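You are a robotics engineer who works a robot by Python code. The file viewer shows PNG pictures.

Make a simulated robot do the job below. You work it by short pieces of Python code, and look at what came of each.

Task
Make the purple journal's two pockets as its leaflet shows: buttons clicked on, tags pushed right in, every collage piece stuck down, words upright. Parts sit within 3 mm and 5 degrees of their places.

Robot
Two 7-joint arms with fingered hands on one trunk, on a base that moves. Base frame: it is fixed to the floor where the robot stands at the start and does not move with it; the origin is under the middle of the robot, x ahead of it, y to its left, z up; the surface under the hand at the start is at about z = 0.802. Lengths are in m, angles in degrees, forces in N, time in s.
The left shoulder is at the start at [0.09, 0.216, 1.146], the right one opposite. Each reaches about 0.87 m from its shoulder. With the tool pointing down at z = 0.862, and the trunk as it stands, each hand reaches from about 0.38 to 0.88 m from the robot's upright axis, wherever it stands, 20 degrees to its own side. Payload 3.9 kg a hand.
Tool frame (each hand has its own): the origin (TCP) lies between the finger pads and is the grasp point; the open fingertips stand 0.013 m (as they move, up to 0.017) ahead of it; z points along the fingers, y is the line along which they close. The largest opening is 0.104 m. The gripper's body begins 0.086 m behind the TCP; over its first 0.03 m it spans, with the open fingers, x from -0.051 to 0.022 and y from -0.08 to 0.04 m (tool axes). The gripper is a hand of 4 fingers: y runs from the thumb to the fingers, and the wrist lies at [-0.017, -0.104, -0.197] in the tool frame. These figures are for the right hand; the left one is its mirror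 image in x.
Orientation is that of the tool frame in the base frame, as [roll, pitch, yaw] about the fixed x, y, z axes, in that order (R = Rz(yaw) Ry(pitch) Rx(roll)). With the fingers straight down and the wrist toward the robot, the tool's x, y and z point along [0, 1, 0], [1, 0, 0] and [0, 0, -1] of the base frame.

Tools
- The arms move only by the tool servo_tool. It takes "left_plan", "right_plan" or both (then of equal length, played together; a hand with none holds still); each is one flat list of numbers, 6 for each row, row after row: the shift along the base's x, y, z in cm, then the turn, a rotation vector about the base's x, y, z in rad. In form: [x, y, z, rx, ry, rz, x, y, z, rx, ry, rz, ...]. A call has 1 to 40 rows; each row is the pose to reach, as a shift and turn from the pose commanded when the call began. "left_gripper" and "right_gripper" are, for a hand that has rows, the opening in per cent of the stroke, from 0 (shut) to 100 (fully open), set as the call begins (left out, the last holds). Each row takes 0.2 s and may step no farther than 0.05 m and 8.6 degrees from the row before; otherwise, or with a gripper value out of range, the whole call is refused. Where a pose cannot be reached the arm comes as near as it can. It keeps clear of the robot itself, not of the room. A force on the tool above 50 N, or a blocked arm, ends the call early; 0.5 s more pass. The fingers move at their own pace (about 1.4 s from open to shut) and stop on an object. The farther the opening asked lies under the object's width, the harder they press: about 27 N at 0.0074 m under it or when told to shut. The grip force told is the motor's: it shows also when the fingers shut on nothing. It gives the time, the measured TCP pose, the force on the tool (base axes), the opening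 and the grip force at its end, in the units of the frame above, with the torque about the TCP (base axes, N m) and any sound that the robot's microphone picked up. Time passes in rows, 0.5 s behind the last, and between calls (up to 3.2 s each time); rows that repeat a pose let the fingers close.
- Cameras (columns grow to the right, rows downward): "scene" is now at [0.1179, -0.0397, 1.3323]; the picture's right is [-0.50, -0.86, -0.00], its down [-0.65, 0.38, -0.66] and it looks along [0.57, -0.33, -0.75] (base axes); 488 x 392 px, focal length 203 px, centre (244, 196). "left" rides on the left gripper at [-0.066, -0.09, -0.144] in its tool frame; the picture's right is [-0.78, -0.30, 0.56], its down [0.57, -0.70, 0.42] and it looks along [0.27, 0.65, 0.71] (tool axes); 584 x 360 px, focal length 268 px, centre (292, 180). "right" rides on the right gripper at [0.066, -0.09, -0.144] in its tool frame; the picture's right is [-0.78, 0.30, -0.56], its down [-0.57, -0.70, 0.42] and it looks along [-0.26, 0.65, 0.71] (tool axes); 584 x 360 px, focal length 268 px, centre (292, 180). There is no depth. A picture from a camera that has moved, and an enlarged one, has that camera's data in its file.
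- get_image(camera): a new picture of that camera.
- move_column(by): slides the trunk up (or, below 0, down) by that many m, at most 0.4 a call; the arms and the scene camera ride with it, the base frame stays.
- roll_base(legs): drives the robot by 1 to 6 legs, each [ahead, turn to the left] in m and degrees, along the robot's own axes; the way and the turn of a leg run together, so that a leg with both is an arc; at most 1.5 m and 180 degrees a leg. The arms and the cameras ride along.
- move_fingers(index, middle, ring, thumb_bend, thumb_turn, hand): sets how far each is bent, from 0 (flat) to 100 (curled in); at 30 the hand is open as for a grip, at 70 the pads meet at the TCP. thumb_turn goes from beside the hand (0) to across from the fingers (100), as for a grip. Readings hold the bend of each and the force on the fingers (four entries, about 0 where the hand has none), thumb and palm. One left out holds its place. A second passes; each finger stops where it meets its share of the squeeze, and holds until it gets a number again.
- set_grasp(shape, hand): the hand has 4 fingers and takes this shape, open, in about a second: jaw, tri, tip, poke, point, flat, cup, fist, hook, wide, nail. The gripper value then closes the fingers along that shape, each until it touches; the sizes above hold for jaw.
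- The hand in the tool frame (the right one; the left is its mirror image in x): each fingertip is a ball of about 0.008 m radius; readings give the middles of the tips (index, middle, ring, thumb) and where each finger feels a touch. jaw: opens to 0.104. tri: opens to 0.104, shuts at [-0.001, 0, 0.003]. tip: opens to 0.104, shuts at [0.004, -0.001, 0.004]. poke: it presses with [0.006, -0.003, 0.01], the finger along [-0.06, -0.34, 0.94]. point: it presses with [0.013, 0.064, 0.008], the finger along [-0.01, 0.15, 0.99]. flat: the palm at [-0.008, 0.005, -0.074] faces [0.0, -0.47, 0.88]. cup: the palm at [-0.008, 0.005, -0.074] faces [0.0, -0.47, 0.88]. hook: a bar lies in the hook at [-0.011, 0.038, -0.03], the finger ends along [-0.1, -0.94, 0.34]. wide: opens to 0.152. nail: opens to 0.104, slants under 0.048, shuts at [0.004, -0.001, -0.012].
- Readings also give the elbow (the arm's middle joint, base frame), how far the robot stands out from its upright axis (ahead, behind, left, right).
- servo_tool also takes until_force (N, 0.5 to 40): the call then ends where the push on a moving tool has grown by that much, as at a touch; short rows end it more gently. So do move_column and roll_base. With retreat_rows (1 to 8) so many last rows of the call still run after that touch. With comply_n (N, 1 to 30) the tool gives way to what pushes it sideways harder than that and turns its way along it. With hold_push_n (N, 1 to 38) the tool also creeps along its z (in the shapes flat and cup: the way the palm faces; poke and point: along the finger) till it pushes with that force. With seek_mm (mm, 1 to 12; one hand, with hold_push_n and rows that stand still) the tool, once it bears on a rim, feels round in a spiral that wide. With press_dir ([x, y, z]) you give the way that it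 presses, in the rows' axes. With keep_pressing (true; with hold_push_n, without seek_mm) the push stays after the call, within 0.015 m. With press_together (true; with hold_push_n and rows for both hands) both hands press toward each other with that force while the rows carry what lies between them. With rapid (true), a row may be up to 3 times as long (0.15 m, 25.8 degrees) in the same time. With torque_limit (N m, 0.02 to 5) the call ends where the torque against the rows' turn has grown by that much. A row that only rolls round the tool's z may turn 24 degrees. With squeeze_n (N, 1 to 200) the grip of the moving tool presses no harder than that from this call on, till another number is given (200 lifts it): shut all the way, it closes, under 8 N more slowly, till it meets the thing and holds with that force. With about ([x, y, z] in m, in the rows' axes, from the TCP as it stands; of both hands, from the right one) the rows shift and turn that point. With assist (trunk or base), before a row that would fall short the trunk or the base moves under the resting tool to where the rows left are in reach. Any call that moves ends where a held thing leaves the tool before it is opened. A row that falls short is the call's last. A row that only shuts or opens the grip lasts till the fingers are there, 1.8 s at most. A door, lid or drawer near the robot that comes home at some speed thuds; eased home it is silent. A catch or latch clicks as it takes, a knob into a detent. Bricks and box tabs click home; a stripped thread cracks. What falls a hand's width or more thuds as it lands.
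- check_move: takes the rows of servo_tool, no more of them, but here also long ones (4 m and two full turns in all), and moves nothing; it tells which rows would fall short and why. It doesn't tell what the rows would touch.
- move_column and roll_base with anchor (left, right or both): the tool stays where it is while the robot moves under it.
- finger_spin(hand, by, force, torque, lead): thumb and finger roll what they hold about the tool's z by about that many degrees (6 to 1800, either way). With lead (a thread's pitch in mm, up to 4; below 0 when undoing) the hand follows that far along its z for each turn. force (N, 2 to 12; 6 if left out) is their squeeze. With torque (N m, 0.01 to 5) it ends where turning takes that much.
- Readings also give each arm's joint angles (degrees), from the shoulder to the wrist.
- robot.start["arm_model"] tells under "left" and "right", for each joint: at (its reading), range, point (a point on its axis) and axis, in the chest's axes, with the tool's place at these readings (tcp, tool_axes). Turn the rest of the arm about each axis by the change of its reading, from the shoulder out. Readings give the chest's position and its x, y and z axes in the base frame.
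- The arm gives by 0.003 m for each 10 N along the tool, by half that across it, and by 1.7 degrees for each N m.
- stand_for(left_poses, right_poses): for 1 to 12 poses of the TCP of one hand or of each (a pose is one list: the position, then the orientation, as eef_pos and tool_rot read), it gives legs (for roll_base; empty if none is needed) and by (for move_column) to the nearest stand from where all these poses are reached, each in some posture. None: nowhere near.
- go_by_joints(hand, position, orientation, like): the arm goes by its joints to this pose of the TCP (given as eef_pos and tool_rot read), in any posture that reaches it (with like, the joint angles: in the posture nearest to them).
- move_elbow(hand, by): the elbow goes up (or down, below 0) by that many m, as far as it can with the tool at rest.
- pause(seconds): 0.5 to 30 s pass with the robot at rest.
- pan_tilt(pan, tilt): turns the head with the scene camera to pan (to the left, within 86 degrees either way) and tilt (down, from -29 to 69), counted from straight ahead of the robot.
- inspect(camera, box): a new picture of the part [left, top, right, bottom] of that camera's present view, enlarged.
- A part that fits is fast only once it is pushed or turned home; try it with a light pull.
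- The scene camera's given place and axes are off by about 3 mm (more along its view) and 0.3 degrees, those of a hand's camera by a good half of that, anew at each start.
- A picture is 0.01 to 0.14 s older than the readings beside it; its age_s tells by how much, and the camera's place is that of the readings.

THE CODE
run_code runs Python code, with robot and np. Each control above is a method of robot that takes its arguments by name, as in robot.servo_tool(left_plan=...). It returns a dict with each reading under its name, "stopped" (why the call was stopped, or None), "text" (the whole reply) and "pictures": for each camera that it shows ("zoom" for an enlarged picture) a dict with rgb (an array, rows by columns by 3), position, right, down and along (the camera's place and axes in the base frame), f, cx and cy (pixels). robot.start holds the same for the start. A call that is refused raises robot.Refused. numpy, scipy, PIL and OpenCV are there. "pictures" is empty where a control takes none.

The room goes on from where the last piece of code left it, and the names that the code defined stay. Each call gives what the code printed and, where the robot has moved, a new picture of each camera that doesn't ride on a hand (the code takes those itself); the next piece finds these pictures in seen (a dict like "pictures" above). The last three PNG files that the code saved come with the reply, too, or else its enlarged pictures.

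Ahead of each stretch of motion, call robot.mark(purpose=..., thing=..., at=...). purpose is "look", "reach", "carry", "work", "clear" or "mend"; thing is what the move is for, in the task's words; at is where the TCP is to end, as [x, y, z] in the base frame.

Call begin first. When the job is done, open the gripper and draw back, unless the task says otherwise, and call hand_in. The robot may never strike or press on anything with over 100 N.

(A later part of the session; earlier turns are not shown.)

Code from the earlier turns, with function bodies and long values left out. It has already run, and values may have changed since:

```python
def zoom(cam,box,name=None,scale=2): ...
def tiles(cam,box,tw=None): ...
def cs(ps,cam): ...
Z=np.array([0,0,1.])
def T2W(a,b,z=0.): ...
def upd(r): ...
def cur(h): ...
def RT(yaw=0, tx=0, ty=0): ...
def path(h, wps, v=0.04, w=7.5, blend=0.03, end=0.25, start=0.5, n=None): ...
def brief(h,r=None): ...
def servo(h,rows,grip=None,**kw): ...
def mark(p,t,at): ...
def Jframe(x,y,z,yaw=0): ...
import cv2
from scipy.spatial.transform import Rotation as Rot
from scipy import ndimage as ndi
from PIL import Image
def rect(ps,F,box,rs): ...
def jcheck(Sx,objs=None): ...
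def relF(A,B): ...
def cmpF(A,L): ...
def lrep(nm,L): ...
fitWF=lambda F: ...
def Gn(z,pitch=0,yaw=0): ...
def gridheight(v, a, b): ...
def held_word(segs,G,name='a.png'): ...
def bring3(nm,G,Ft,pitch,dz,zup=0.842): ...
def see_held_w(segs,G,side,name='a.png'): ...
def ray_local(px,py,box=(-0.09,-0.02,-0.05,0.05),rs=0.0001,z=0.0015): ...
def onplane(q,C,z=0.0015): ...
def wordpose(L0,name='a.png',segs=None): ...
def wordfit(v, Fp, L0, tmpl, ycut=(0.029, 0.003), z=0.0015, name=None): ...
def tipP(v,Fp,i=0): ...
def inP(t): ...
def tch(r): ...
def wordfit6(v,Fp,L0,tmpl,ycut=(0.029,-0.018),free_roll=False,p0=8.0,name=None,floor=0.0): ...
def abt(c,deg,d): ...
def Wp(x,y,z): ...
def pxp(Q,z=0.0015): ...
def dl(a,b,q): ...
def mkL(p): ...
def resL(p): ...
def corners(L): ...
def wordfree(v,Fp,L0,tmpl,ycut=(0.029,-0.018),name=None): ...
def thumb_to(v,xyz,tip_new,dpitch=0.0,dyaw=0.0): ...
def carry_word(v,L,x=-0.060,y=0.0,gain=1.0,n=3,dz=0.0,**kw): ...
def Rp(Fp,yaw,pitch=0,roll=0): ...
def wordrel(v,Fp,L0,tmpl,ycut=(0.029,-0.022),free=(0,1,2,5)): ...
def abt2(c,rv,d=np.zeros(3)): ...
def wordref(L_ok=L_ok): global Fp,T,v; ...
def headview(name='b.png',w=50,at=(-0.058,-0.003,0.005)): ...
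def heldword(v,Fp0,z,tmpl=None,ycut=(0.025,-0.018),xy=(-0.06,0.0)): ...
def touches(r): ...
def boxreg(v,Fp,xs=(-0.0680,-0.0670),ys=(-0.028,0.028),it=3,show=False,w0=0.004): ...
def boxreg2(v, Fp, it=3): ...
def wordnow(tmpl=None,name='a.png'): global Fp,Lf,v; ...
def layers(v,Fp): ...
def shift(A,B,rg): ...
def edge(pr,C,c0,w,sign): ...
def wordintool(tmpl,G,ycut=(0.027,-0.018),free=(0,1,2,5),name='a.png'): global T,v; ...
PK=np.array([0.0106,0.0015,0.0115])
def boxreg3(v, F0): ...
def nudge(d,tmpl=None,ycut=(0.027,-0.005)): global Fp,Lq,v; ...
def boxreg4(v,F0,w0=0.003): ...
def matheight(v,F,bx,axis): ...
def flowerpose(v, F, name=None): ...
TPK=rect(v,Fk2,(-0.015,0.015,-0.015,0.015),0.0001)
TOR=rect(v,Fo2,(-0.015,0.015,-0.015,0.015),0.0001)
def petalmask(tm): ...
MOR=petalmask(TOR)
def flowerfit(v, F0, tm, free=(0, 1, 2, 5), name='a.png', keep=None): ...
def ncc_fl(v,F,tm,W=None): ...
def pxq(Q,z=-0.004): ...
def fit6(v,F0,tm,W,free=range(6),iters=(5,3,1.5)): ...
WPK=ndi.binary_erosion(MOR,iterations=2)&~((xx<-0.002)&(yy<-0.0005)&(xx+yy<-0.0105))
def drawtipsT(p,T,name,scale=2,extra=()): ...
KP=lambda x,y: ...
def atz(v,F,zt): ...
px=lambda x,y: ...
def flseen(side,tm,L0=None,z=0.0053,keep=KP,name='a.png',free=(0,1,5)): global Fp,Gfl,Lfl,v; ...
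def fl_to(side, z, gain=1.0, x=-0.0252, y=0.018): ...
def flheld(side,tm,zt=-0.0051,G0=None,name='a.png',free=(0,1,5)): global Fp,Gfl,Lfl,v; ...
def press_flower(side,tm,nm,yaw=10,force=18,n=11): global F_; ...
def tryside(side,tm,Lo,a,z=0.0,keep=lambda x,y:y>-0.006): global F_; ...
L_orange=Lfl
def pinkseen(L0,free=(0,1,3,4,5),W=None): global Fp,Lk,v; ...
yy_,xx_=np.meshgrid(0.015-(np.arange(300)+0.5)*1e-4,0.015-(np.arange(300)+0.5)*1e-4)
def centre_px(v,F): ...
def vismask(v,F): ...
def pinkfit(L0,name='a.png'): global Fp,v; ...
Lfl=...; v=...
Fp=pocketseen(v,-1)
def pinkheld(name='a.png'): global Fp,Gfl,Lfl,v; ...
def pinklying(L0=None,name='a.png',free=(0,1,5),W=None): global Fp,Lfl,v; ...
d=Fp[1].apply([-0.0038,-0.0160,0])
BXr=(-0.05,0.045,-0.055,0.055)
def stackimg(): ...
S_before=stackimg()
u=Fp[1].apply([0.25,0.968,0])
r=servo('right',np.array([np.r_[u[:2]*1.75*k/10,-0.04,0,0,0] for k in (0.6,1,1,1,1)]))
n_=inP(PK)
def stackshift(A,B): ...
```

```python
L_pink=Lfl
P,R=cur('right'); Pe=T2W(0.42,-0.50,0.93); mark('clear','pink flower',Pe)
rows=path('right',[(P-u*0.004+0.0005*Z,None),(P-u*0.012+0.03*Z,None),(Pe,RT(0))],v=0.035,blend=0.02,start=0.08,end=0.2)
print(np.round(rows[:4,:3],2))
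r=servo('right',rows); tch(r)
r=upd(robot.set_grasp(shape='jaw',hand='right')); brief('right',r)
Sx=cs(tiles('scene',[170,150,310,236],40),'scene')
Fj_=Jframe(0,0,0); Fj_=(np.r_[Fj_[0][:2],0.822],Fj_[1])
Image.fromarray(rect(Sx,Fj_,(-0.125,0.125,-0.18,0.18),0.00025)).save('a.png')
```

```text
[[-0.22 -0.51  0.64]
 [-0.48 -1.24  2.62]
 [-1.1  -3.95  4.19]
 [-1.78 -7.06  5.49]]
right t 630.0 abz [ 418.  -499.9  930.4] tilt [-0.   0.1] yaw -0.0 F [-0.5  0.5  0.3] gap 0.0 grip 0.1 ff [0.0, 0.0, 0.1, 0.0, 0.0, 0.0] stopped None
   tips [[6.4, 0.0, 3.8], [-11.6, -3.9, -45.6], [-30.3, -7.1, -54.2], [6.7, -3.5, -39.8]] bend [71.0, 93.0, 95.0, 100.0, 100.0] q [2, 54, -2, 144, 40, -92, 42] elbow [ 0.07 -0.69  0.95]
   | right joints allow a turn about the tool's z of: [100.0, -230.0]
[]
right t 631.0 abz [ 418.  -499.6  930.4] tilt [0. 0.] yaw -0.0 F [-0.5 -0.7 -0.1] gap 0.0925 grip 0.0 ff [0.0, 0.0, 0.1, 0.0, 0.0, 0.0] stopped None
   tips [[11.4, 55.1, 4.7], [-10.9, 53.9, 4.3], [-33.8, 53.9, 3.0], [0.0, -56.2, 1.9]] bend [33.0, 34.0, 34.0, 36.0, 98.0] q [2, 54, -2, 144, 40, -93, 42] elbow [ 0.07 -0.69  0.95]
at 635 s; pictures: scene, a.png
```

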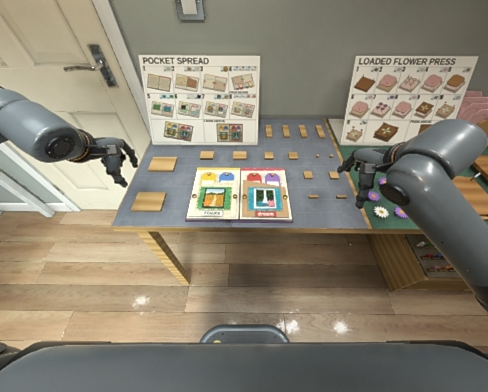

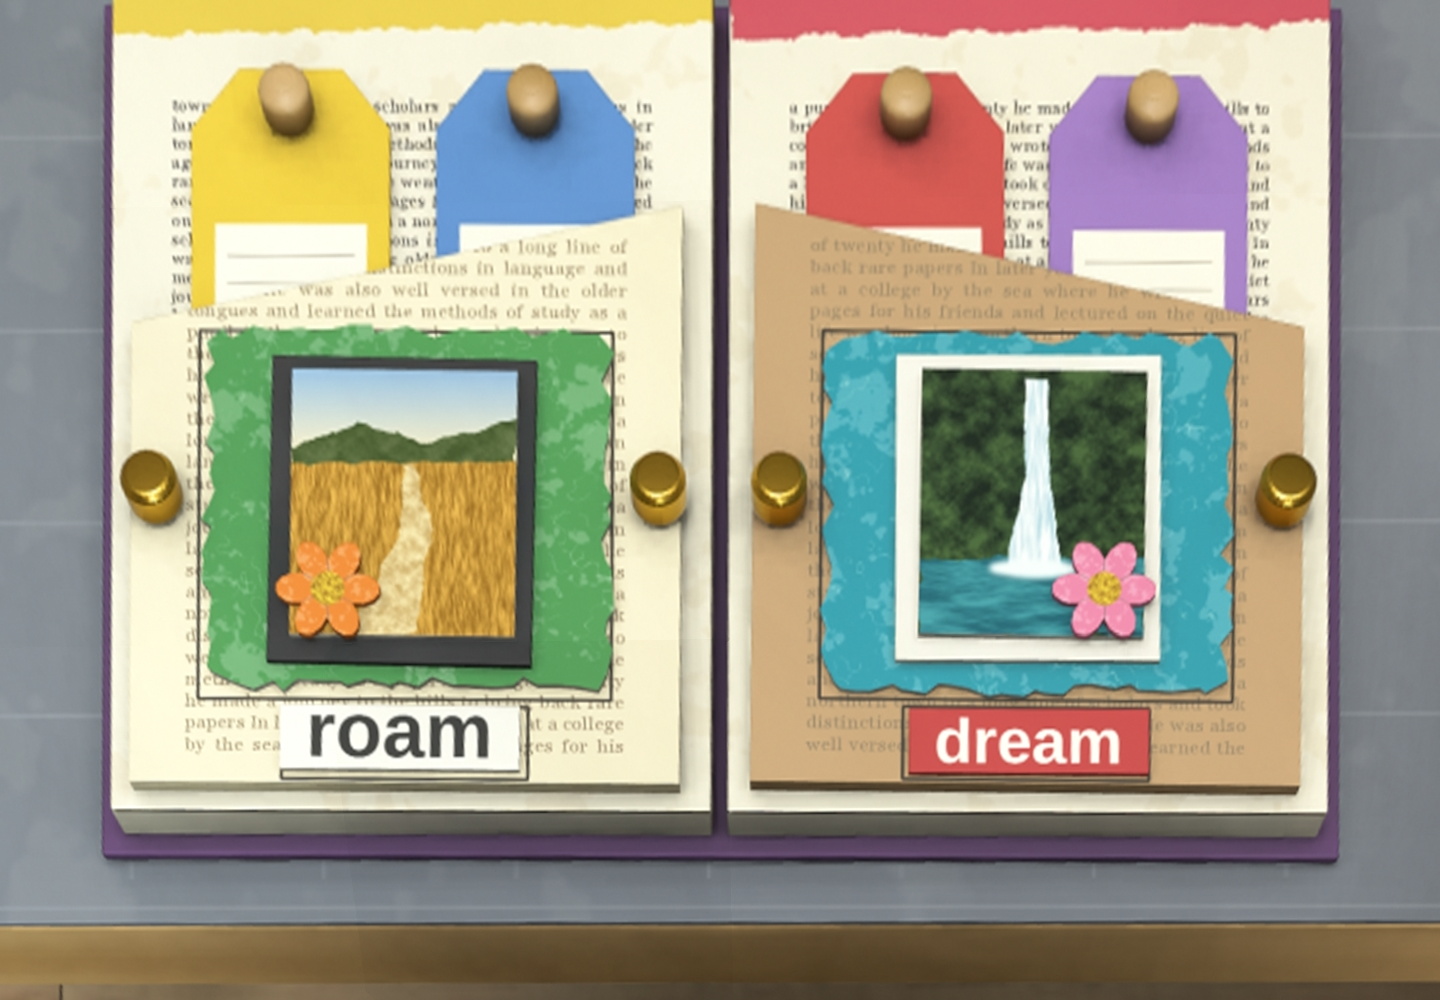

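```python
o=jcheck(Sx)
for side,tm,W_,nm,Lw_ in ((1,TOR,ndi.binary_erosion(MOR,iterations=3),'C',L_orange),(-1,TPK,WPK,'B',L_pink)):
    Fq=o[nm]; F0=cmpF(Fq,(np.array([-0.0252,0.018*side,0.0052]),Rot.identity())); F=fit6(Sx,F0,tm,W_,free=(0,1,5),iters=(8,5)); L=relF(Fq,F)
    c=relF(Fq,(np.array(Sx[0]['position']),Rot.identity()))[0]; lrep('flower '+nm,(c+(L[0]-c)*(0.0052-c[2])/(L[0][2]-c[2]),L[1]))
p=zoom('scene',[208,116,250,146]); Image.fromarray(p['rgb']).resize((1220,980),Image.LANCZOS).save('a.png')
p=zoom('scene',[136,50,264,150]); Image.fromarray(p['rgb']).resize((1220,980),Image.LANCZOS).save('b.png')
p=zoom('scene',[300,100,488,250]); Image.fromarray(p['rgb']).resize((1220,980),Image.LANCZOS).save('c.png')
```

```text
J [ 462.78 -213.47  816.04    0.     -0.     -0.38]  was [ 461.68 -213.66  816.02    0.      0.     -0.26]
B [ 461.7  -290.81  820.18    0.08   -0.09   -0.73]  was [ 460.41 -292.33  820.17    0.08   -0.09   -0.25]
C [ 462.67 -134.68  819.91   -0.01    0.02   -0.56]  was [ 461.33 -135.46  819.92    0.      0.     -0.36]
res 0.279 [ 0.19 -0.22  0.    0.    0.   -0.59]
flower C [-25.    18.27   5.2 ] [ 0.    0.   -0.59]
res 0.294 [-0.49 -0.54  0.    0.    0.   -0.07]
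flower B [-24.64 -18.61   5.2 ] [-0.    0.   -0.07]
at 638 s; pictures: a.png, b.png, c.png
```

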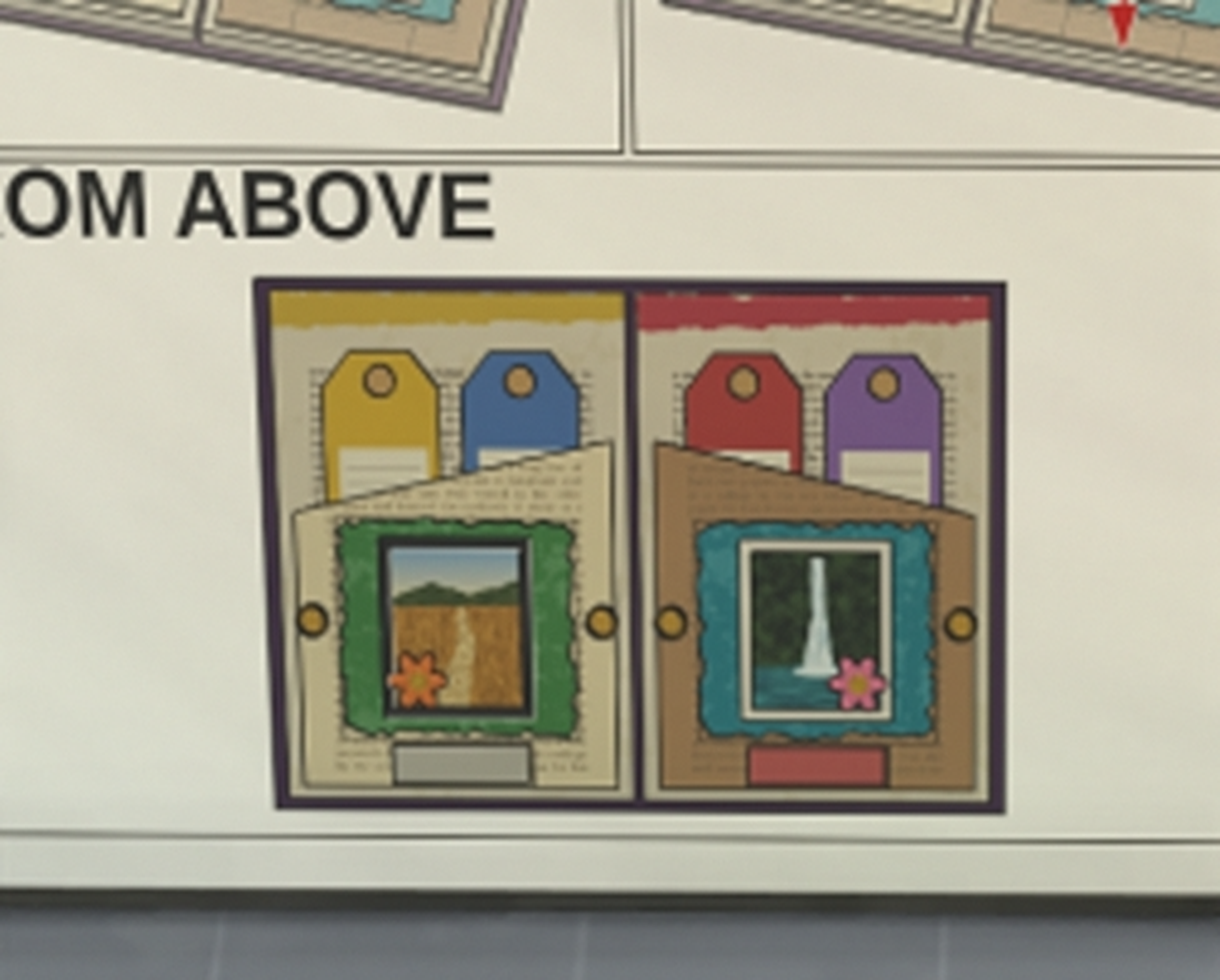

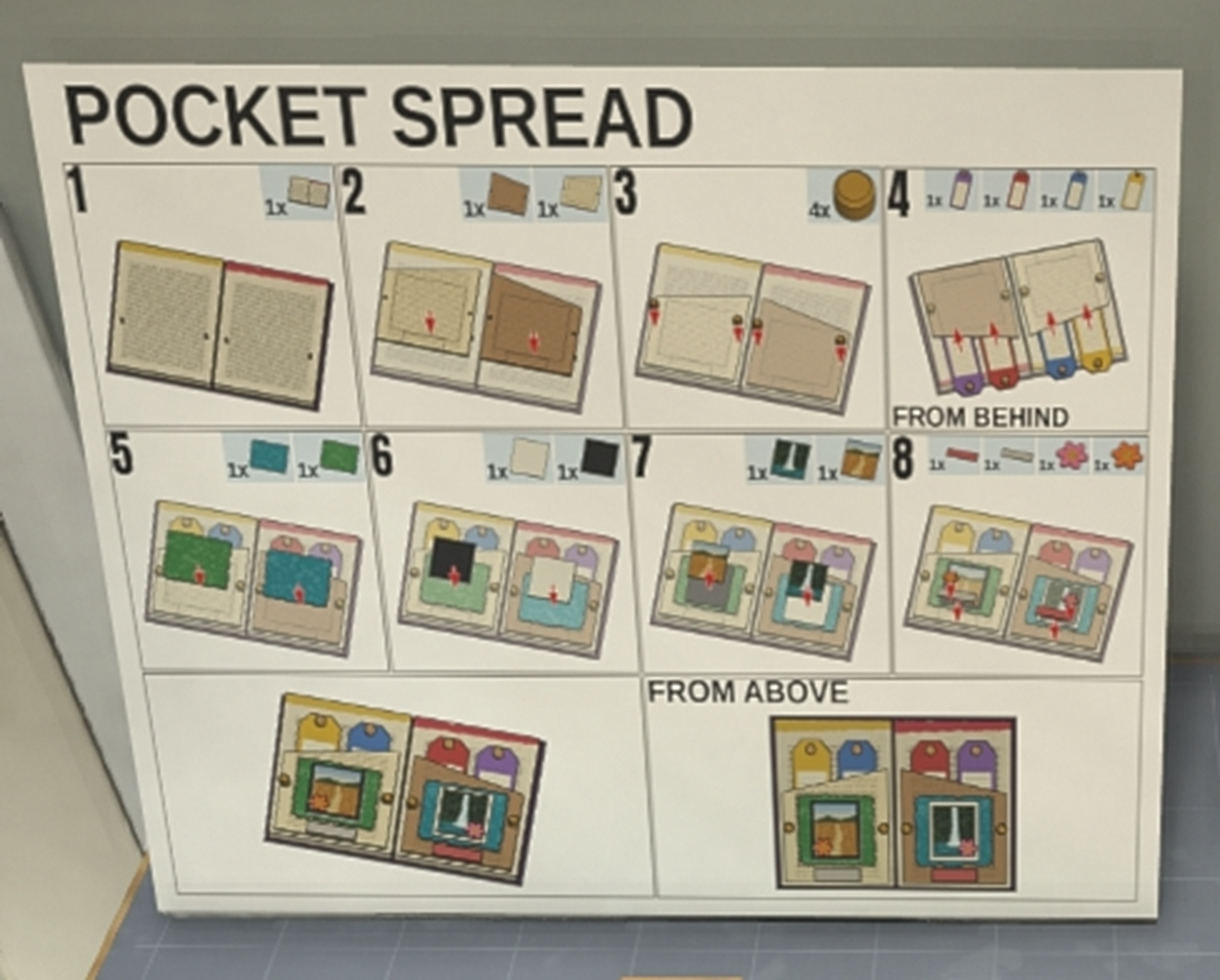

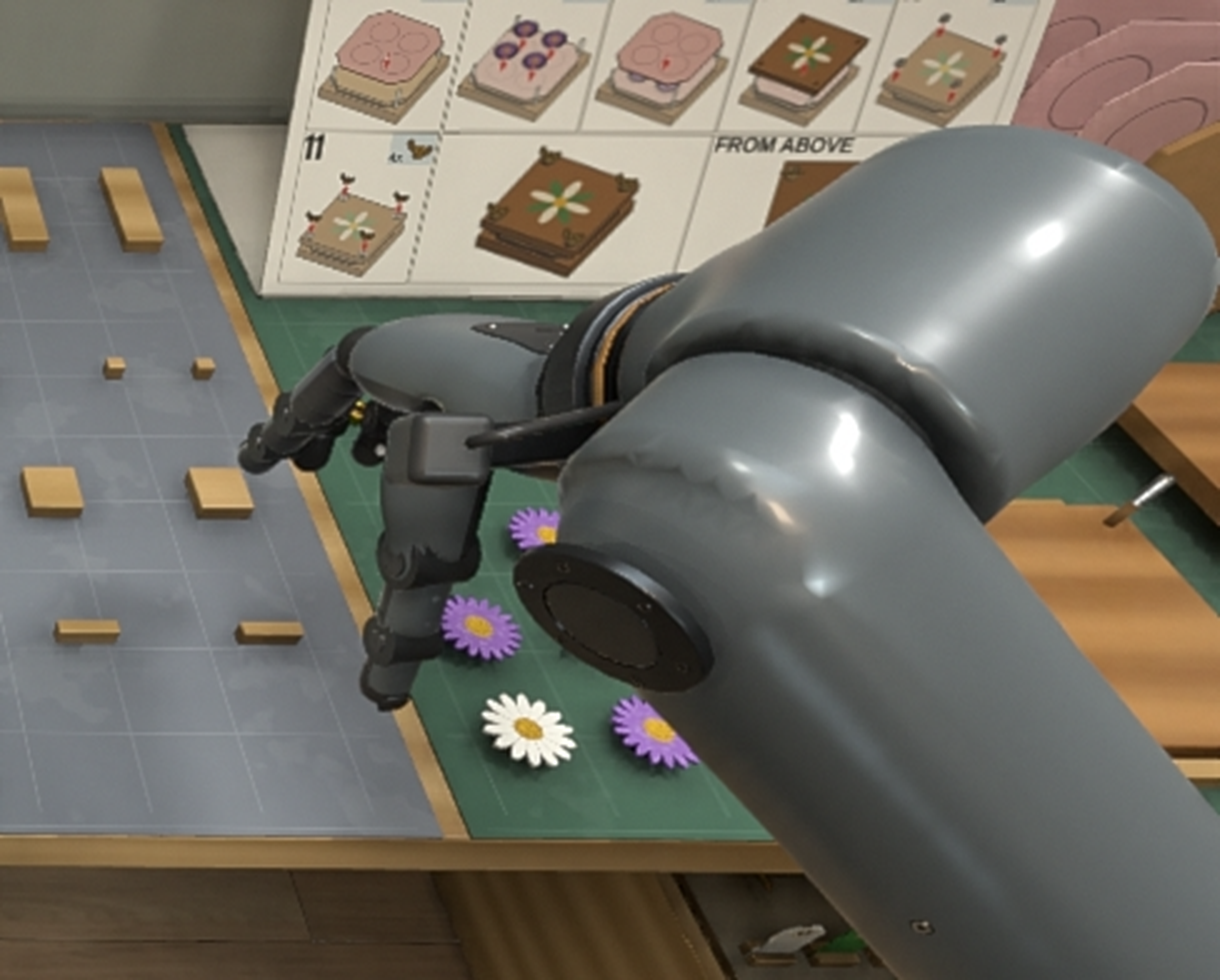

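```python
p=zoom('scene',[208,116,250,146]); Lf_=np.array(Image.fromarray(p['rgb']).resize((1220,980),Image.LANCZOS))
FJn=o['J']; bx=(-0.12,0.12,-0.17,0.17); rs=0.0003
real=rect(Sx,(np.r_[FJn[0][:2],0.8175],FJn[1]),bx,rs); cov=rect(Sx,(np.r_[FJn[0][:2],0.8055],FJn[1]),bx,rs); top=rect(Sx,(np.r_[FJn[0][:2],0.820],FJn[1]),bx,rs)
pur=(cov[...,0].astype(int)-cov[...,1]>15)&(cov[...,2].astype(int)-cov[...,1]>20)&(cov[...,1]<95)
ys,xs=np.where(ndi.binary_opening(pur,iterations=1)); x0,x1,y1=np.percentile(xs,0.3),np.percentile(xs,99.7),np.percentile(ys,99); cy=real.shape[0]/2; y0=2*cy-y1; print(x0,x1,y0,y1)
Hm=cv2.getPerspectiveTransform(np.float32([[255,279],[1005,283],[1005,812],[277,805]]),np.float32([[x0,y0],[x1,y0],[x1,y1],[x0,y1]]))
lw=cv2.warpPerspective(Lf_,Hm,real.shape[1::-1]); mix=(0.5*lw+0.5*real).astype(np.uint8)
Image.fromarray(mix).save('a.png'); Image.fromarray(np.vstack([lw[:420],real[:420]])).save('b.png')
```

```text
35.0 1098.0 131.0 669.0
at 640 s; pictures: a.png, b.png
```

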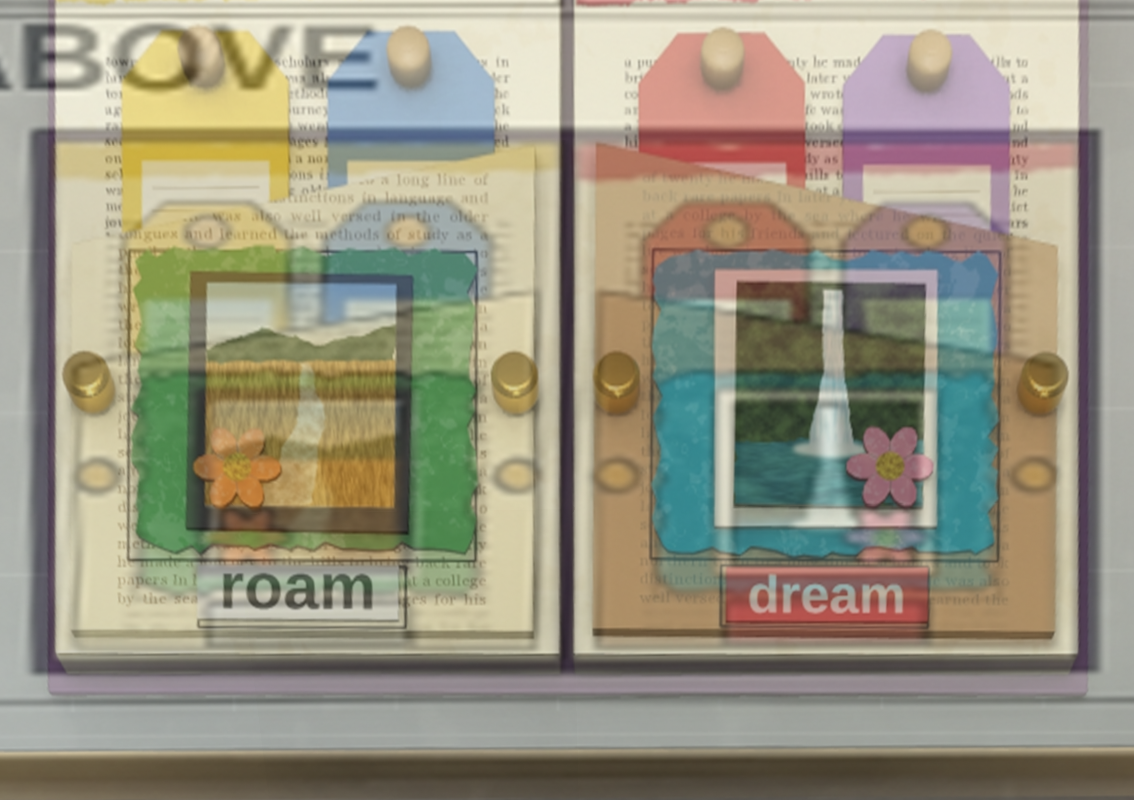

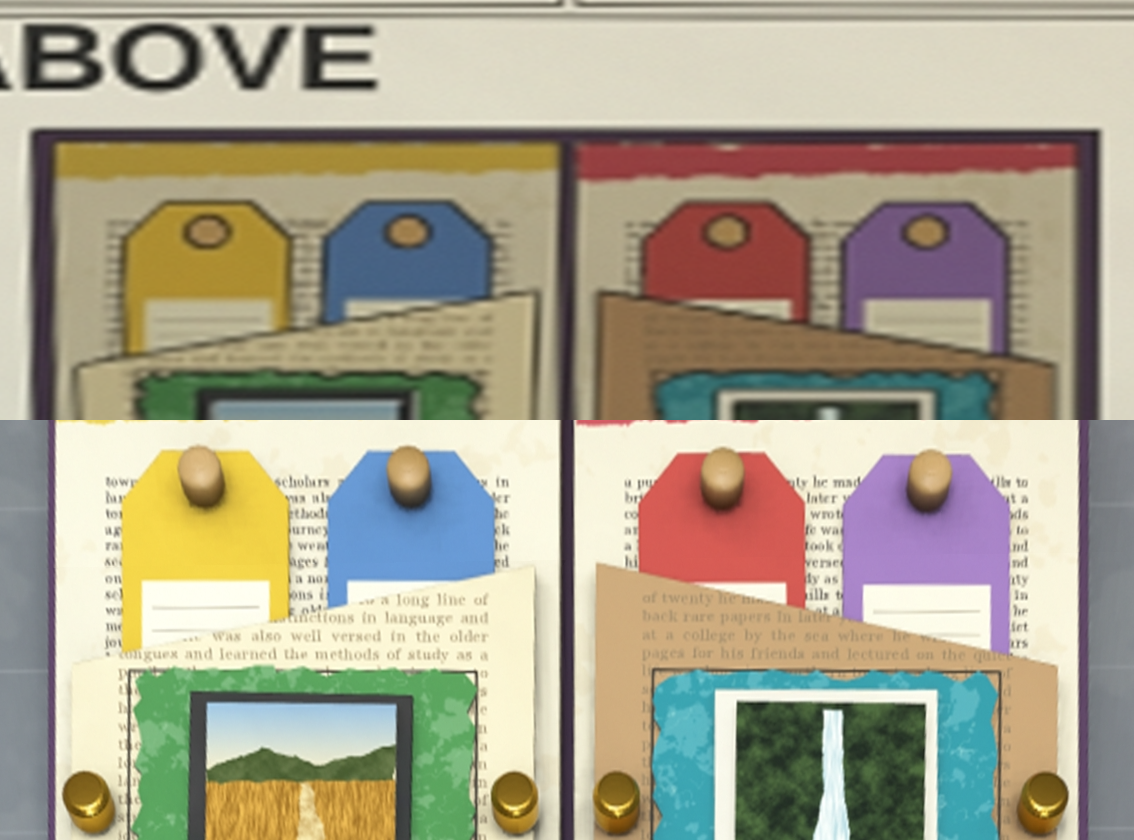

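```python
bx=(-0.09,0.14,-0.17,0.17)
def pxJ(P):
    q=relF((np.r_[FJn[0][:2],P[2]],FJn[1]),(P,FJn[1]))[0]; return [(bx[3]-q[1])/rs,(bx[1]-q[0])/rs]
src=np.float32([[611,441],[295,514],[305,786],[619,787],[655,442],[975,517],[975,789],[661,787]])
dst=np.float32([pxJ(cmpF(o[n],(np.array([x,y,0])/1000,Rot.identity()))[0]) for n,x,y in (('C',74,-69),('C',45,69),('C',-70,69),('C',-70,-69),('B',74,69),('B',45,-69),('B',-70,-69),('B',-70,69))])
Hm,_=cv2.findHomography(src,dst); print(np.round((cv2.perspectiveTransform(src[None],Hm)[0]-dst)*rs*1000,1).tolist())
real=rect(Sx,(np.r_[FJn[0][:2],0.8178],FJn[1]),bx,rs); lw=cv2.warpPerspective(Lf_,Hm,real.shape[1::-1])
Image.fromarray((0.5*lw+0.5*real).astype(np.uint8)).save('a.png')
real2=rect(Sx,(np.r_[FJn[0][:2],0.8235],FJn[1]),bx,rs); Image.fromarray((0.5*lw+0.5*real2).astype(np.uint8)).save('b.png')
```

```text
[[-0.4000000059604645, -1.100000023841858], [0.30000001192092896, 0.699999988079071], [-0.20000000298023224, -0.0], [-0.20000000298023224, -0.4000000059604645], [0.20000000298023224, -0.0], [-0.10000000149011612, 0.699999988079071], [0.10000000149011612, -0.10000000149011612], [0.30000001192092896, 0.20000000298023224]]
at 640 s; pictures: a.png, b.png
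```

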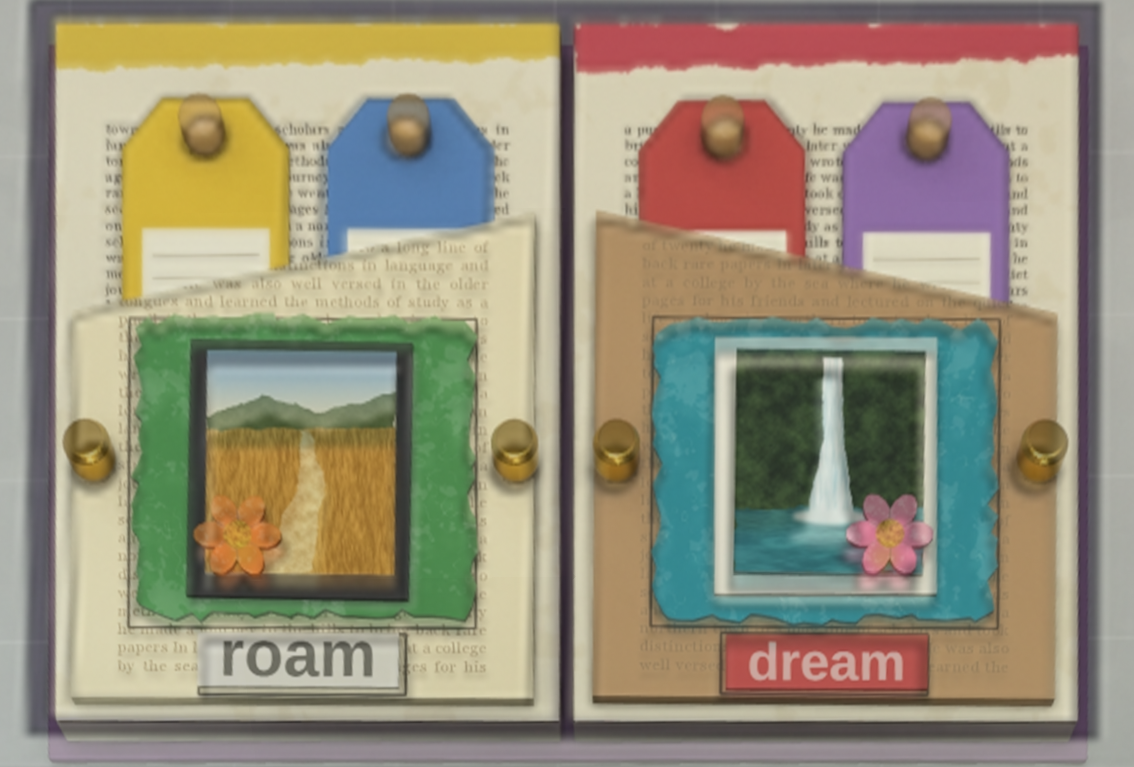

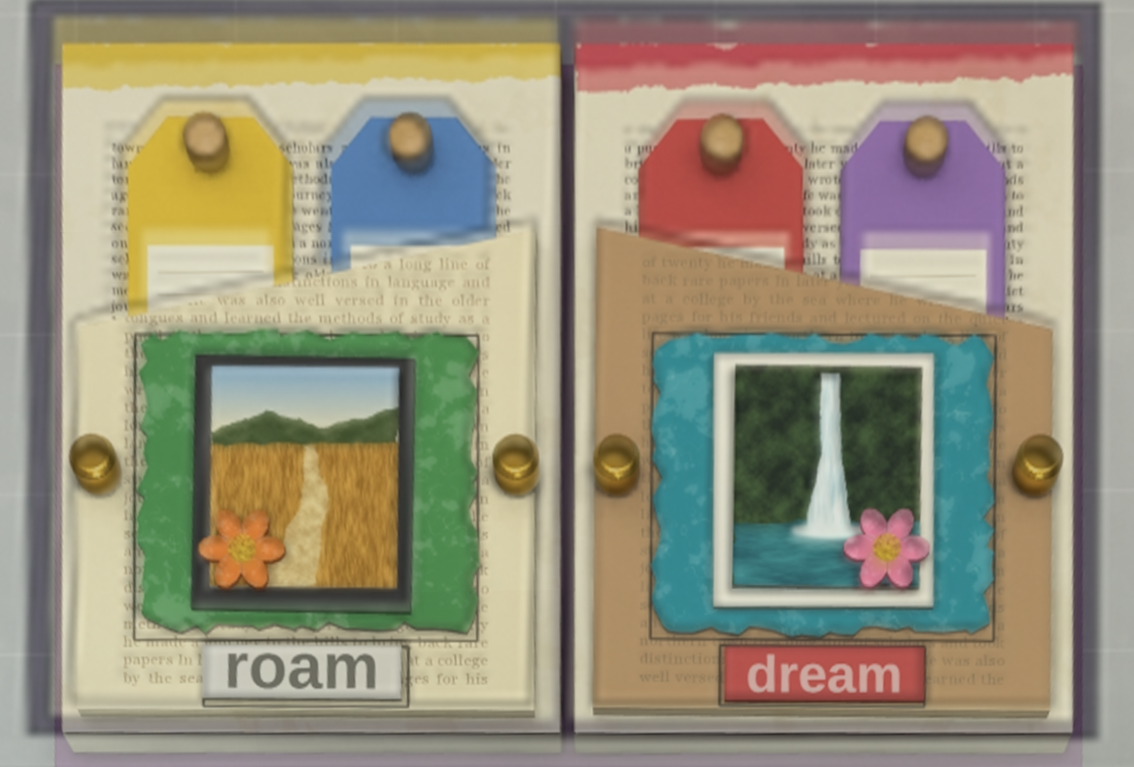

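Request:
hand_in()

```text
Handed in.
```

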